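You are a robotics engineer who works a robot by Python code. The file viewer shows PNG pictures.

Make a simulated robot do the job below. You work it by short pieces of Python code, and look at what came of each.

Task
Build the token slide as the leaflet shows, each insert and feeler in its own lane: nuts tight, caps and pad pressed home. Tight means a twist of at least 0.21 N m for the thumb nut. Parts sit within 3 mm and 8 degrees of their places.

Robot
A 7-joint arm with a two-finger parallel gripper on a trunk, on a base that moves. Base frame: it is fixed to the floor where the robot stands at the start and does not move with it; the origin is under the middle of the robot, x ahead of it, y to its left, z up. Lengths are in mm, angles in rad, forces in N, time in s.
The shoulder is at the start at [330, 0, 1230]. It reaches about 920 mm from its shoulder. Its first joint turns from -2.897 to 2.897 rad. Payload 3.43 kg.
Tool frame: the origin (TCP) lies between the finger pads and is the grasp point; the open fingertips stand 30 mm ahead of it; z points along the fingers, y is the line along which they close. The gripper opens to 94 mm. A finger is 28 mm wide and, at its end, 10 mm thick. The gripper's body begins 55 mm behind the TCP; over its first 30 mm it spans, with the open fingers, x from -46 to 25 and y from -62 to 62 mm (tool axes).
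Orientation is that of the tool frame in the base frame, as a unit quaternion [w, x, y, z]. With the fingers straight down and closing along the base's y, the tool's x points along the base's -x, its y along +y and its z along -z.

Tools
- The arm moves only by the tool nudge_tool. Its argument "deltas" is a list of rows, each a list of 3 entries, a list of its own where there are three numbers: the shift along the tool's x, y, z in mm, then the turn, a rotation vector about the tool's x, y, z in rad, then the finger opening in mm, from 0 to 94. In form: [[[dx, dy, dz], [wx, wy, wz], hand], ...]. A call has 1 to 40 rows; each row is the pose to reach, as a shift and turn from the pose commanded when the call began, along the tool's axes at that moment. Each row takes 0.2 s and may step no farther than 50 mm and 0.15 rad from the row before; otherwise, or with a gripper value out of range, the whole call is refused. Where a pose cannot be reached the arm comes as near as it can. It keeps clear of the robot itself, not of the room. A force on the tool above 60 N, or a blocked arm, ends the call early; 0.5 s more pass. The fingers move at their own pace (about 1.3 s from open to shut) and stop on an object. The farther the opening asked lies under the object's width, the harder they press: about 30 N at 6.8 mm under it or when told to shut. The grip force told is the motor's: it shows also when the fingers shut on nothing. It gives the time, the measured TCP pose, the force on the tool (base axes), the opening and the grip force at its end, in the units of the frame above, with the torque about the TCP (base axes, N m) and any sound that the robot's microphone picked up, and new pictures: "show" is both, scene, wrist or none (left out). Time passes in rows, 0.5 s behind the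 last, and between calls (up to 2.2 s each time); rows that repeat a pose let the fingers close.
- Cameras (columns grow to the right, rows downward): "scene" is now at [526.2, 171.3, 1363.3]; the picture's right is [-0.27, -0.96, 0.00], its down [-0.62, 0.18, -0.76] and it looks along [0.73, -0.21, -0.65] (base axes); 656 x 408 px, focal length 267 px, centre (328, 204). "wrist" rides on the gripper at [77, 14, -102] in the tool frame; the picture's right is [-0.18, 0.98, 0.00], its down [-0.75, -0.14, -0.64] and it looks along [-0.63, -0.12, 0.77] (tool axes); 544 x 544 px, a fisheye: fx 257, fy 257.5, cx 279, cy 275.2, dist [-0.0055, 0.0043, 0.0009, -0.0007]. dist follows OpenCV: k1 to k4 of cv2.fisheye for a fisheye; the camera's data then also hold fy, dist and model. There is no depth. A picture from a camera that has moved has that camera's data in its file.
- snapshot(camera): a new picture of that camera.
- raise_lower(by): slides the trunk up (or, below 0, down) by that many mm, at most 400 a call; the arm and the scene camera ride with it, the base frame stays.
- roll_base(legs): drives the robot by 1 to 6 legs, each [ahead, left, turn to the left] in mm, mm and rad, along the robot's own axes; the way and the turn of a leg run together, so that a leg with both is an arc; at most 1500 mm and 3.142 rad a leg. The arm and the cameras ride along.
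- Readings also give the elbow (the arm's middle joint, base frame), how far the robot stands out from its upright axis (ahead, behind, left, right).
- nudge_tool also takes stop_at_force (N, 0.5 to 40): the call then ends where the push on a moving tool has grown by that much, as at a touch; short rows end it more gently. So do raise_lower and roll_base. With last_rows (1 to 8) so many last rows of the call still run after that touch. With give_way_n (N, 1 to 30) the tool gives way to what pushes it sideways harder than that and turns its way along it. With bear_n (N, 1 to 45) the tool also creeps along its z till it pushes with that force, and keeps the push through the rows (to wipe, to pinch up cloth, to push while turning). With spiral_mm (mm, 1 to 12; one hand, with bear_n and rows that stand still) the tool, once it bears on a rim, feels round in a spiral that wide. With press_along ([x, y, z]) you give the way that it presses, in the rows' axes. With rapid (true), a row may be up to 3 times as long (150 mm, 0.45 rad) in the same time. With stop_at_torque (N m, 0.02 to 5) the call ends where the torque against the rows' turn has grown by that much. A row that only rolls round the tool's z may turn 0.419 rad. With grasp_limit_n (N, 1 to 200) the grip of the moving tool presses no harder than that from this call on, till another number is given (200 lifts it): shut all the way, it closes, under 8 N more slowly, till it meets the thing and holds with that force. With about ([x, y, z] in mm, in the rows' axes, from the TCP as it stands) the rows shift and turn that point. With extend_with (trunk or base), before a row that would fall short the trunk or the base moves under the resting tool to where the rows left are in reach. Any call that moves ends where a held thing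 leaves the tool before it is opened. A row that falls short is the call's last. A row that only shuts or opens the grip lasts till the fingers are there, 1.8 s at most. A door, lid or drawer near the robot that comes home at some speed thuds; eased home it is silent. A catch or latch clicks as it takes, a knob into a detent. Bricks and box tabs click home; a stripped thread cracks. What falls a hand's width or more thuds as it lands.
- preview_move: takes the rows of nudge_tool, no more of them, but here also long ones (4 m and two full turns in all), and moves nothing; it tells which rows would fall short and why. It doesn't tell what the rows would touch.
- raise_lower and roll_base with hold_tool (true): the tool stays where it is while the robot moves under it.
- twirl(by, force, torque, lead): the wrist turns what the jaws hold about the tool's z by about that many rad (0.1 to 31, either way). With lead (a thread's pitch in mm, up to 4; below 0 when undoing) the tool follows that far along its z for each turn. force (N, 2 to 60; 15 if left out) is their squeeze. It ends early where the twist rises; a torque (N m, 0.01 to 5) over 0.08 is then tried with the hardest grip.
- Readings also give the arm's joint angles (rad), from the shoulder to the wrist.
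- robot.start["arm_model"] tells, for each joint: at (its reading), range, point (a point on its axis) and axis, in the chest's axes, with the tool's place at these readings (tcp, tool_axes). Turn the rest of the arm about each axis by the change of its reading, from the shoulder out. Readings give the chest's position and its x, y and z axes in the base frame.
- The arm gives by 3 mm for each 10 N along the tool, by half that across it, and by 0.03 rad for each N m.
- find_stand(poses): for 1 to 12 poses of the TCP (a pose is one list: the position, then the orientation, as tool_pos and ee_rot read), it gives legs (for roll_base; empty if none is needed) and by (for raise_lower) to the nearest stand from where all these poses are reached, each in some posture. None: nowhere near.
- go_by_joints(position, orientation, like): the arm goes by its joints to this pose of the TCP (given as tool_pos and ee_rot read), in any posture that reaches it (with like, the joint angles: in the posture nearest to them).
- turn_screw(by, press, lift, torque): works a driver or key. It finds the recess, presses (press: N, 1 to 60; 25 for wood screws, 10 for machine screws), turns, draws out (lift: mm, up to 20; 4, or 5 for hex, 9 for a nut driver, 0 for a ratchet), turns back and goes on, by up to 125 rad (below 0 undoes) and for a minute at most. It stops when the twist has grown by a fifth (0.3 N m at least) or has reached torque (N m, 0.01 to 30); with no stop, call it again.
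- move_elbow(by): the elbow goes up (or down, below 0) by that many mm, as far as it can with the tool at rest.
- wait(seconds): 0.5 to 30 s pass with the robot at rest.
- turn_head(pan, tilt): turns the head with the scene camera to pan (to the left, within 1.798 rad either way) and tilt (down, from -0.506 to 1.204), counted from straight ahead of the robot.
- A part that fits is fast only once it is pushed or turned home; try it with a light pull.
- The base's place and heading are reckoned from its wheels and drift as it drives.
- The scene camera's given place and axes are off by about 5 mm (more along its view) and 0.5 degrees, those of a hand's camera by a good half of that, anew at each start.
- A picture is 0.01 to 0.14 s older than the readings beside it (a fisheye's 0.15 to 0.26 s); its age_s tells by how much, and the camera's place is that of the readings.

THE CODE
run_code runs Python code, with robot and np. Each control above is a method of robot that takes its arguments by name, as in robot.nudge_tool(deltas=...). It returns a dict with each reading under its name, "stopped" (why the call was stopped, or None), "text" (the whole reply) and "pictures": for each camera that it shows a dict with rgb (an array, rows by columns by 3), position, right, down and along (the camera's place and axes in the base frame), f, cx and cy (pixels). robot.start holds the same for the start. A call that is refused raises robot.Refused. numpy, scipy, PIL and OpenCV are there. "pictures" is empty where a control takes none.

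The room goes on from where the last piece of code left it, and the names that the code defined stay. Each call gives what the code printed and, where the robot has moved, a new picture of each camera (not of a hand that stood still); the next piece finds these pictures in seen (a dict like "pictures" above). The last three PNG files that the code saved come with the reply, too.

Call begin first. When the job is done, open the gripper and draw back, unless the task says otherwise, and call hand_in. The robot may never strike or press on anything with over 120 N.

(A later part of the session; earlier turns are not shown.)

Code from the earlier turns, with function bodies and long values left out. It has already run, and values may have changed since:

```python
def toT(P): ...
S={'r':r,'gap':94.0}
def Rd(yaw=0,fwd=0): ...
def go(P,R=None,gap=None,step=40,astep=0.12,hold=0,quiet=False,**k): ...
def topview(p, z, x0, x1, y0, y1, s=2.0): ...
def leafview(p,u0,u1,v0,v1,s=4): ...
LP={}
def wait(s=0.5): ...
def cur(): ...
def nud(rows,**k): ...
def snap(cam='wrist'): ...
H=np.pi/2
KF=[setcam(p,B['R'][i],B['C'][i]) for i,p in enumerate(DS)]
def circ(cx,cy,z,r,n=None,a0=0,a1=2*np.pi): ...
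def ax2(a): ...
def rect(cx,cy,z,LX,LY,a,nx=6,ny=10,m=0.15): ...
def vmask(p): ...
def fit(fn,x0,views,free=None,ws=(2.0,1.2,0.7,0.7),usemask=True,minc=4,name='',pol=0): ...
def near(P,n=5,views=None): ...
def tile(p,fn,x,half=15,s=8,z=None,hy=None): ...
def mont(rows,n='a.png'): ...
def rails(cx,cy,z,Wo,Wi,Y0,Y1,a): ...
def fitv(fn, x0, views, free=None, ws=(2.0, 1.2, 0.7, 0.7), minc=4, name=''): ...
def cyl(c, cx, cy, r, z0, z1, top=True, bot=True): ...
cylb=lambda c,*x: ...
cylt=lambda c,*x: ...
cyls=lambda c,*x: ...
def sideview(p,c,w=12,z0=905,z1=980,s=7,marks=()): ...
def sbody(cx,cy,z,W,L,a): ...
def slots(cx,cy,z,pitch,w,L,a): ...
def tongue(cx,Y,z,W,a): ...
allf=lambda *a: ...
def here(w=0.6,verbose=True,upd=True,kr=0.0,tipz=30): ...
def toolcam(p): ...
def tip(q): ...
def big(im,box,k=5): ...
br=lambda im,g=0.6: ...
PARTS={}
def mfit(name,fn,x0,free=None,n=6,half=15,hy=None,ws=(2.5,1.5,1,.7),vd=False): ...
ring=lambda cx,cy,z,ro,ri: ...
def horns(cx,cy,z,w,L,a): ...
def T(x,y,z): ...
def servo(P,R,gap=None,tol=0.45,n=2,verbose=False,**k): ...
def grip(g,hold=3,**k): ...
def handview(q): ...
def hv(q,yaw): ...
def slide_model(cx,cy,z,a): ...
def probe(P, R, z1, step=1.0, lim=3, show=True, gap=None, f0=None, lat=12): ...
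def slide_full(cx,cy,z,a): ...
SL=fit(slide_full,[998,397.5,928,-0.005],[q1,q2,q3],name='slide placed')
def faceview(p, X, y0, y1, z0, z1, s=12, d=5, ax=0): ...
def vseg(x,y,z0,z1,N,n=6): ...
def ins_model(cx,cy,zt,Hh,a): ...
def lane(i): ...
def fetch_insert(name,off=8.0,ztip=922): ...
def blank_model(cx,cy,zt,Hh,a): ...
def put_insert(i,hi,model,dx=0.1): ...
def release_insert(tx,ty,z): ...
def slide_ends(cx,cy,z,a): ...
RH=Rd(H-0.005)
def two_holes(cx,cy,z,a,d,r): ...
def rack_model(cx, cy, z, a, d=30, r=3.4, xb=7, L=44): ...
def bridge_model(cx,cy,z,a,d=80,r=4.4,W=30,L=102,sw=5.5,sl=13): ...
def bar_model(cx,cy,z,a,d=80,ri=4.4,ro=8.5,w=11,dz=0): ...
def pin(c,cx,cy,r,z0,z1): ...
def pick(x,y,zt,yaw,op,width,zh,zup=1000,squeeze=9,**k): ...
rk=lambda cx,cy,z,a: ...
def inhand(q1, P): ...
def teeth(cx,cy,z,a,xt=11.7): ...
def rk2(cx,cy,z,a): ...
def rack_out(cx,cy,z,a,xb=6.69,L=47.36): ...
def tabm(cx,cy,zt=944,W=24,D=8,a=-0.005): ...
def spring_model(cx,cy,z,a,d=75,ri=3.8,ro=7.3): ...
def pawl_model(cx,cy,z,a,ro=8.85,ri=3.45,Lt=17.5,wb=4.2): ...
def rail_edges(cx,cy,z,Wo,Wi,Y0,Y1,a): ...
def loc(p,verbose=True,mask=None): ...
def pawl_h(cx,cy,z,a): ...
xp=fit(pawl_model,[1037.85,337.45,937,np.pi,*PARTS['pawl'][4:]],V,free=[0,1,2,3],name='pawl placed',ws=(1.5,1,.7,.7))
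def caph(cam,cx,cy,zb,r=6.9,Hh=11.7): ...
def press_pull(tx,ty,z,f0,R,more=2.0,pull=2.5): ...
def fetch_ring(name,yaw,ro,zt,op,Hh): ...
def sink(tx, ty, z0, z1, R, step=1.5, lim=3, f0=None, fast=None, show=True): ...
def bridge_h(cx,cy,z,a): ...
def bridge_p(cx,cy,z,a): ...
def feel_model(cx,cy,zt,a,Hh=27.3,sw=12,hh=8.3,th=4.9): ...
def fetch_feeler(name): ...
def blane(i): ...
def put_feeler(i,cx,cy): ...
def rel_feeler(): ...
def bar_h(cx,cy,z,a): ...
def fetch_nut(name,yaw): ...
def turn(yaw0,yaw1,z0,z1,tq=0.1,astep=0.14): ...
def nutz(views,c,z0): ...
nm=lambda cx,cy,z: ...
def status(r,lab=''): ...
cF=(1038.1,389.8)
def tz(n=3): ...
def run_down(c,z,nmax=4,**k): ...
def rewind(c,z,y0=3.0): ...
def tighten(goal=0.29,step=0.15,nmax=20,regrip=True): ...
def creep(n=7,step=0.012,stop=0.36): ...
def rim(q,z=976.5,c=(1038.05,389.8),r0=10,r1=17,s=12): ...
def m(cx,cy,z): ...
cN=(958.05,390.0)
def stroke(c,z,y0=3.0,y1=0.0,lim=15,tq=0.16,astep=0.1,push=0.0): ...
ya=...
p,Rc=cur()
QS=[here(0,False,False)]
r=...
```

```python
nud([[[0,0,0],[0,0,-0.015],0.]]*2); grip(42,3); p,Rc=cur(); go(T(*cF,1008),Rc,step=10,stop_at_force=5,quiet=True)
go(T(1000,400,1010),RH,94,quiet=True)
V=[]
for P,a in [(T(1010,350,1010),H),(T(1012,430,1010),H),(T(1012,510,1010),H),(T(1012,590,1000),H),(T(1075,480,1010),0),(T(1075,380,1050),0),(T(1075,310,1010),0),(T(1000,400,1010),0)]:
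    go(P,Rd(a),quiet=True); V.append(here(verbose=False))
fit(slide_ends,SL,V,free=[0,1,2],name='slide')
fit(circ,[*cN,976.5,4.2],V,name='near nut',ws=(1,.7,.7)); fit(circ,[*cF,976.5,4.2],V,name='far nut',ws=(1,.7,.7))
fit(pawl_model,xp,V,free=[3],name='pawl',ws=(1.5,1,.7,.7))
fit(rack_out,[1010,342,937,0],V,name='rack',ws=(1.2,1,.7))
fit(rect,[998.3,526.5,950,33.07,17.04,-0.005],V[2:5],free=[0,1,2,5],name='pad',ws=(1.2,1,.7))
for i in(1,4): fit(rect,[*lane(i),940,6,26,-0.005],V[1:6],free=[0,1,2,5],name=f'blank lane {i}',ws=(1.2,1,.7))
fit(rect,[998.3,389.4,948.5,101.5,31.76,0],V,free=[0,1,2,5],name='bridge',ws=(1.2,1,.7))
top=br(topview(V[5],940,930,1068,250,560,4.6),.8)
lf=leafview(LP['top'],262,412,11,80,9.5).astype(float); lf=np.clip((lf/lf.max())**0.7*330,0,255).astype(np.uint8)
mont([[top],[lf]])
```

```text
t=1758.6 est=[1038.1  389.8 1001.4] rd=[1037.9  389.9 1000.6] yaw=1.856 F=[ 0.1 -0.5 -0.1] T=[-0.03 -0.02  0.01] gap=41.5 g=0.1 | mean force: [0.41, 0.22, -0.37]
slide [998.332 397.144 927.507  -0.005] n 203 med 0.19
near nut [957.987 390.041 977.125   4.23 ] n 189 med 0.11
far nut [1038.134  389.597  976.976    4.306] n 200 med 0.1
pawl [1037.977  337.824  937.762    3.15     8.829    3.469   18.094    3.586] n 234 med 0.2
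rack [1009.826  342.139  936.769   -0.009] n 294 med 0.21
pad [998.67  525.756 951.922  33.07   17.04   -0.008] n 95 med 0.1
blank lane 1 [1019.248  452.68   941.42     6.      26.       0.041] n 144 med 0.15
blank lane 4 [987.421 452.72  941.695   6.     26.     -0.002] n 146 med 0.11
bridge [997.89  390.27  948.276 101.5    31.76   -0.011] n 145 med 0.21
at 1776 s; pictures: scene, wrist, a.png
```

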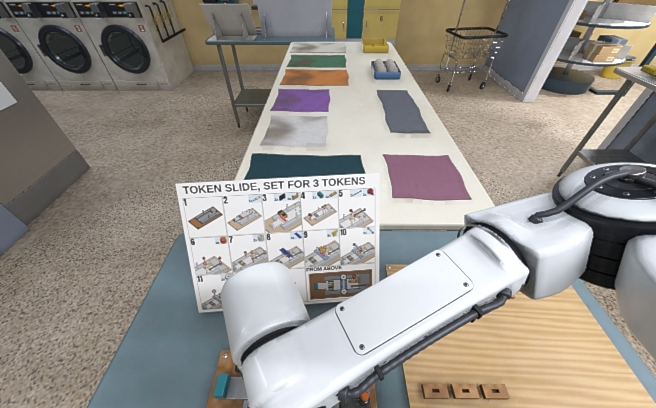

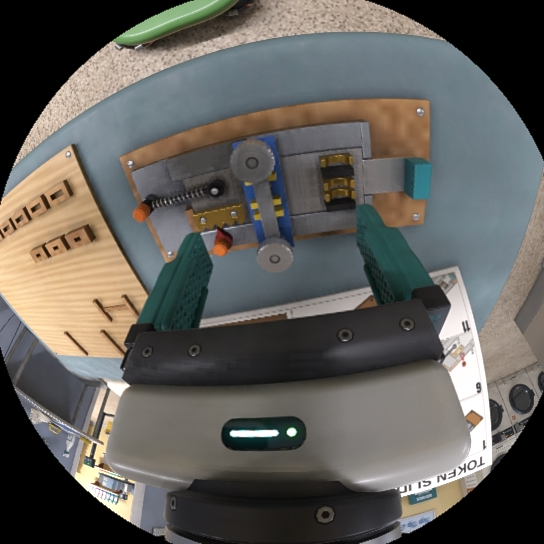

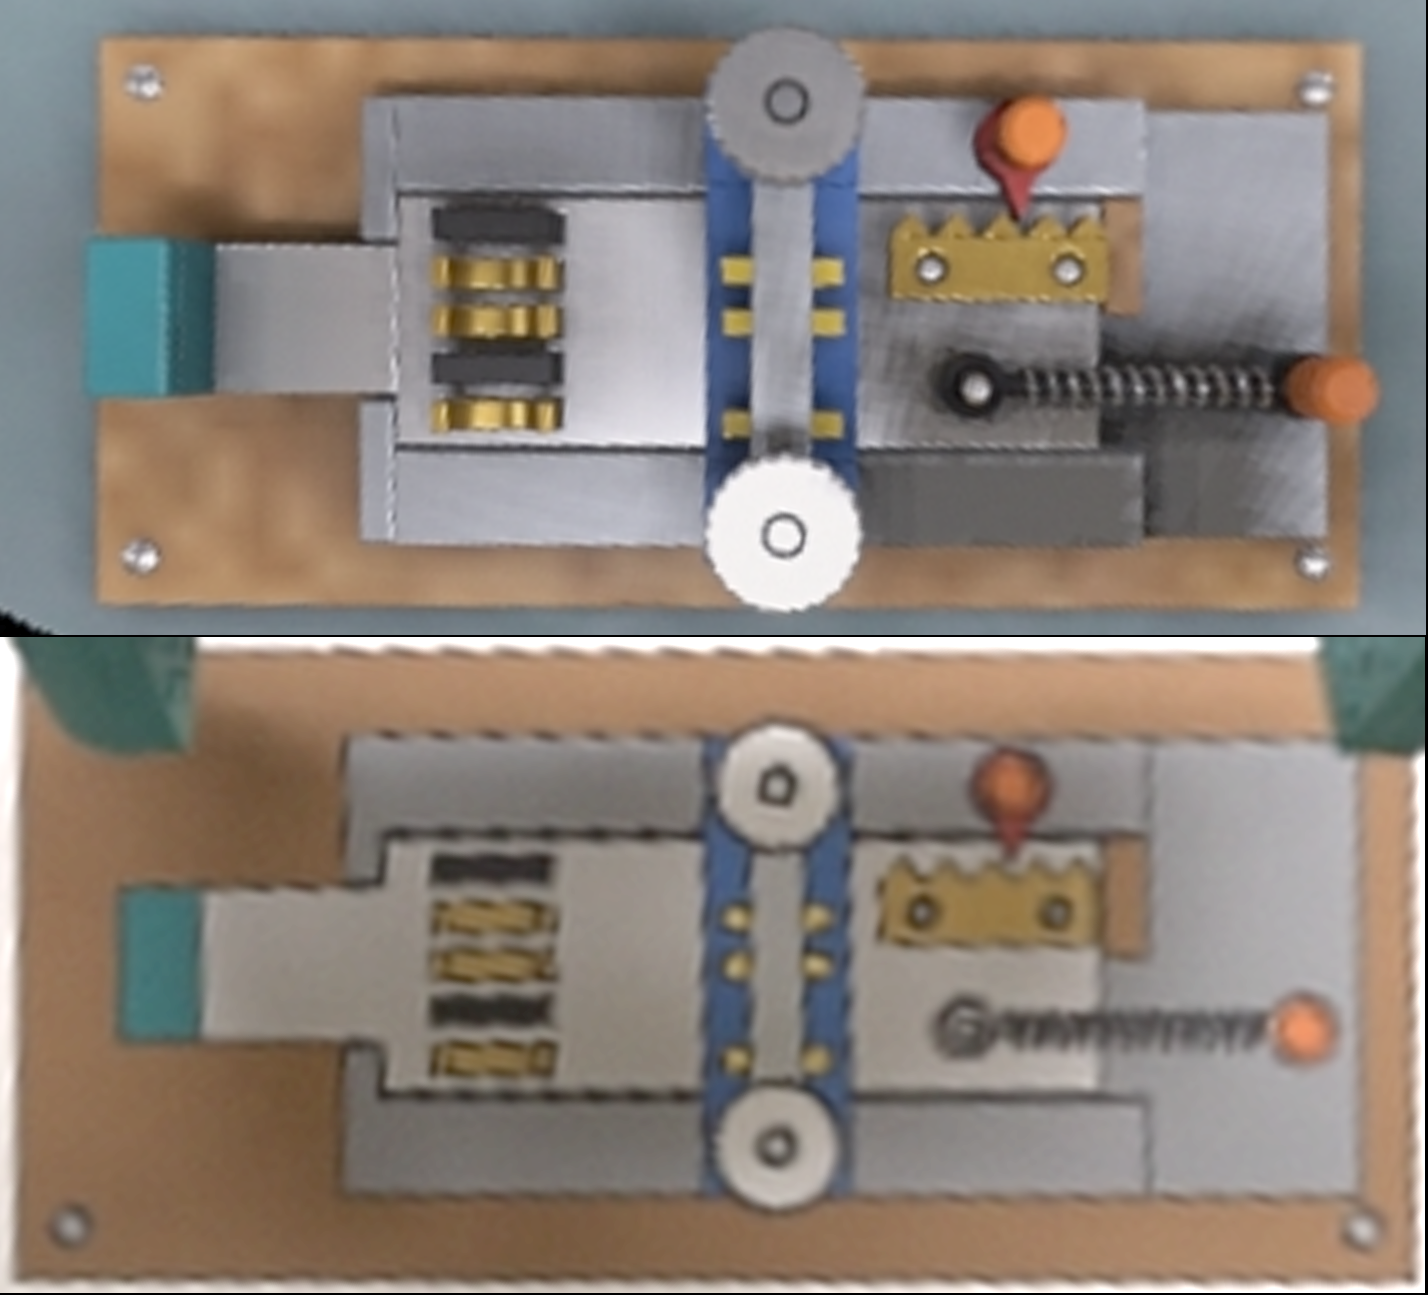

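```python
go(T(998.3,526.4,1010),RH,0,hold=4,quiet=True); servo(T(998.3,526.4,957),RH,n=1)
probe([998.3,526.4,954.5],RH,948,step=0.6,lim=1.3,show=False); q=here(0,upd=False); print(toT(S['r']['mean force']))
go(T(998.3,526.4,1005),RH,step=10,quiet=True)
go(T(930,530,1000),Rd(0),94,quiet=True); go(T(915,530,935),Rd(0),quiet=True,stop_at_force=4); qs=here()
mont([[br(faceview(qs,981.5,490,550,905,960,12),.75),br(sideview(KF[10],PARTS['pad'],30,895,950,12),.8)]])
go(T(915,530,1010),Rd(0),quiet=True)
```

```text
servo tip=[998.3 526.4 957. ] tries=1 err=[ 0.1   0.41 -0.25] rot=[-0.6  0.9 -2. ] n=(116, 49, 51) F=[ 0.2 -0.   0.1] gap=0.0
loc n=(97, 48, 51) tip=[998.56 525.98 949.4 ] -est=[ 0.26 -0.42  0.3 ] -rd=[0.2 1.6 0.2] rot=[-0.4 -0.2 -2.7] dfe=[ 0.1  -0.06 -0.13]
[ 0.49  -0.336  2.04 ]
loc: few matches 1
loc n=(0, 48, 51) tip=[915.34 529.66 934.27] -est=[ 0.34 -0.34 -0.73] -rd=[ 0.1 -0.2  0.3] rot=[ 1.4  0.7 -2.4] dfe=[ 0.68 -0.41 -0.36]
at 1802 s; pictures: scene, wrist, a.png
```

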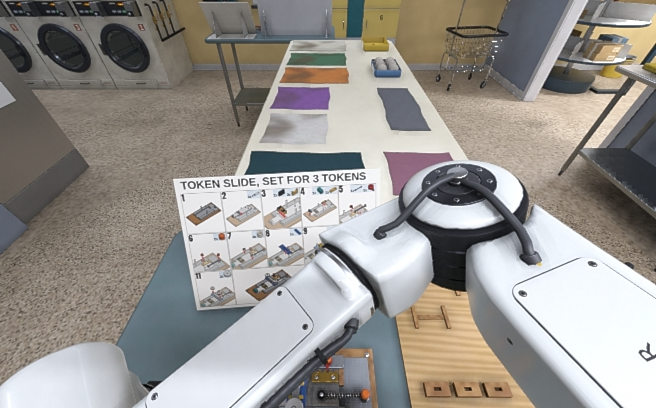

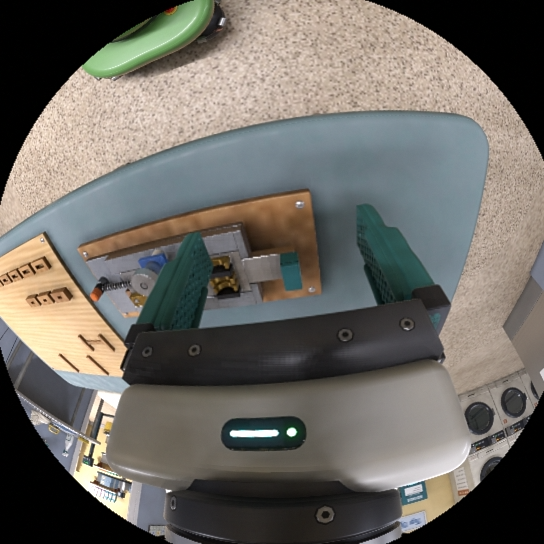

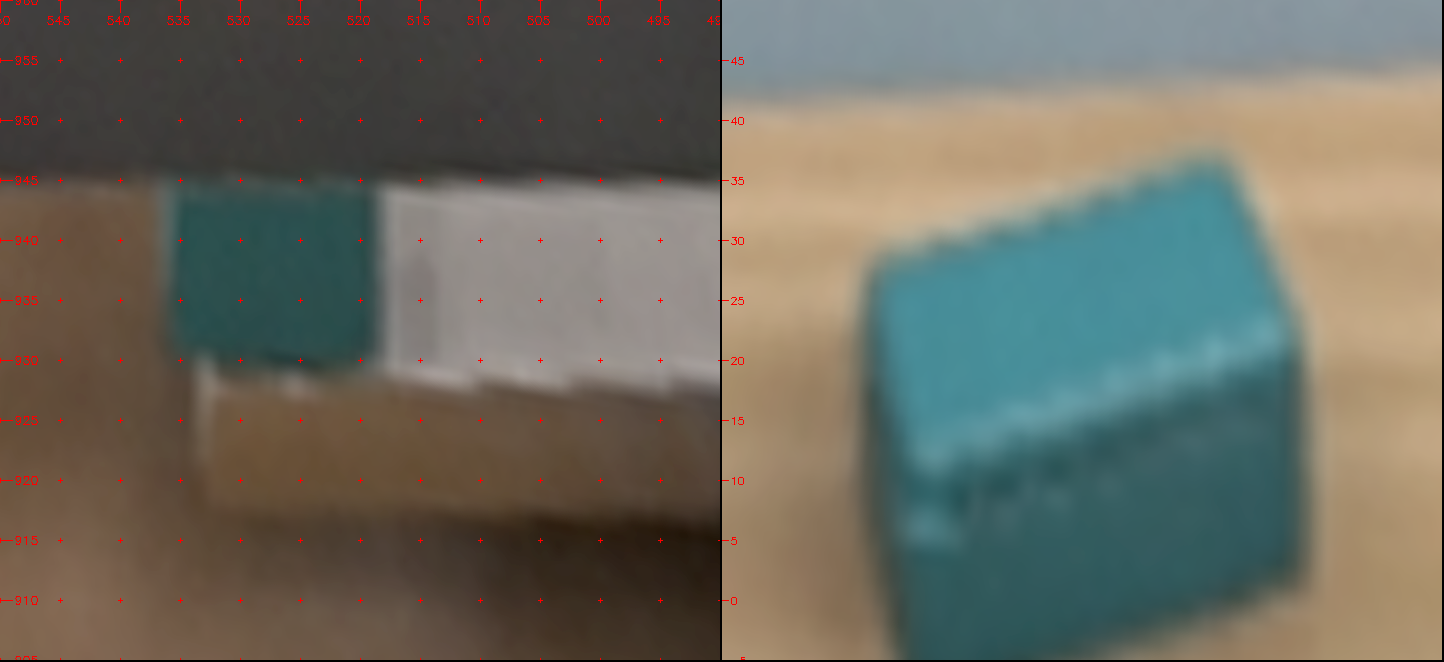

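```python
go(T(1040,400,1050),Rd(0),94,quiet=True); q=here(verbose=False)
go(T(1020,-60,1080),Rd(0),94)
S['r']=robot.turn_head(pan=0.05,tilt=0.95); wait(1)
ps=snap('scene')
mont([[br(topview(q,940,930,1068,250,560,3.5),.8)]])
```

```text
t=1807.3 est=[1020.  -60. 1114.] rd=[1019.7  -59.6 1112.8] yaw=-0.003 F=[-0.3  1.   0. ] T=[-0.04  0.02 -0.03] gap=94.1 g=0.0
at 1809 s; pictures: scene, wrist, a.png
```

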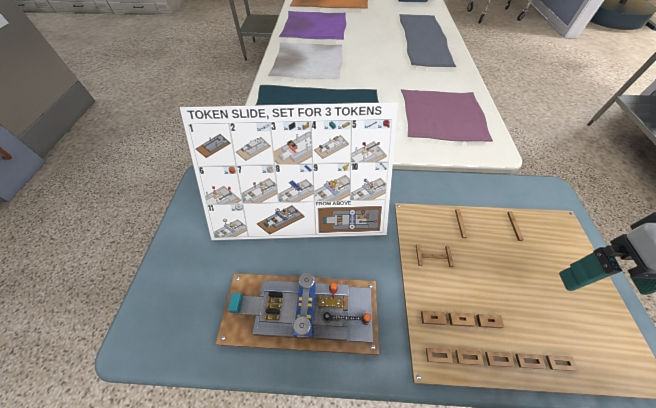

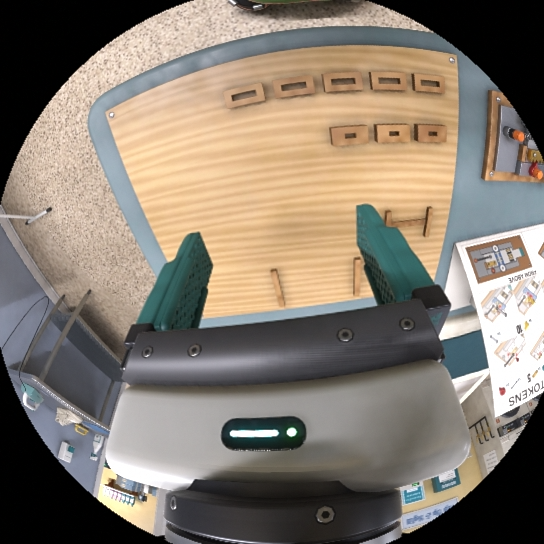

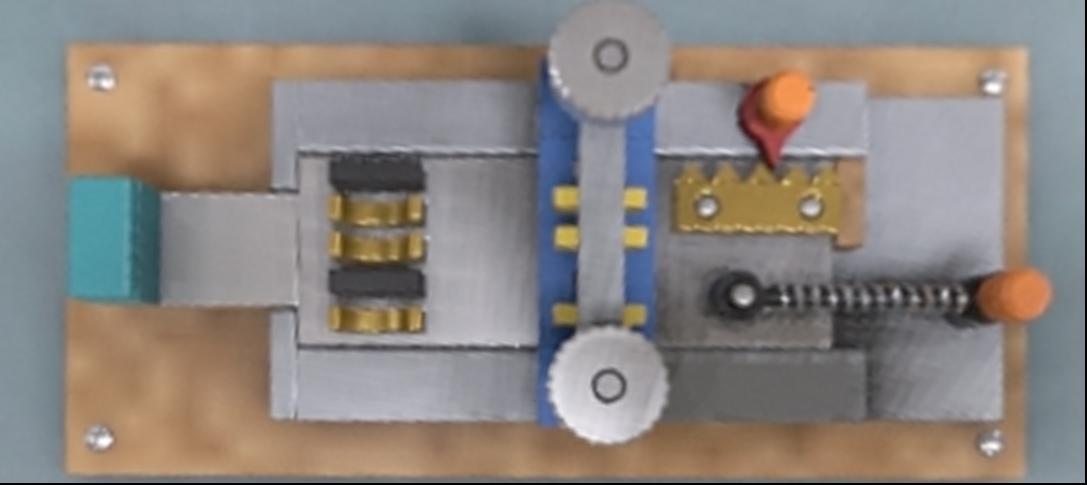

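Request:
hand_in()

```text
Handed in.
```

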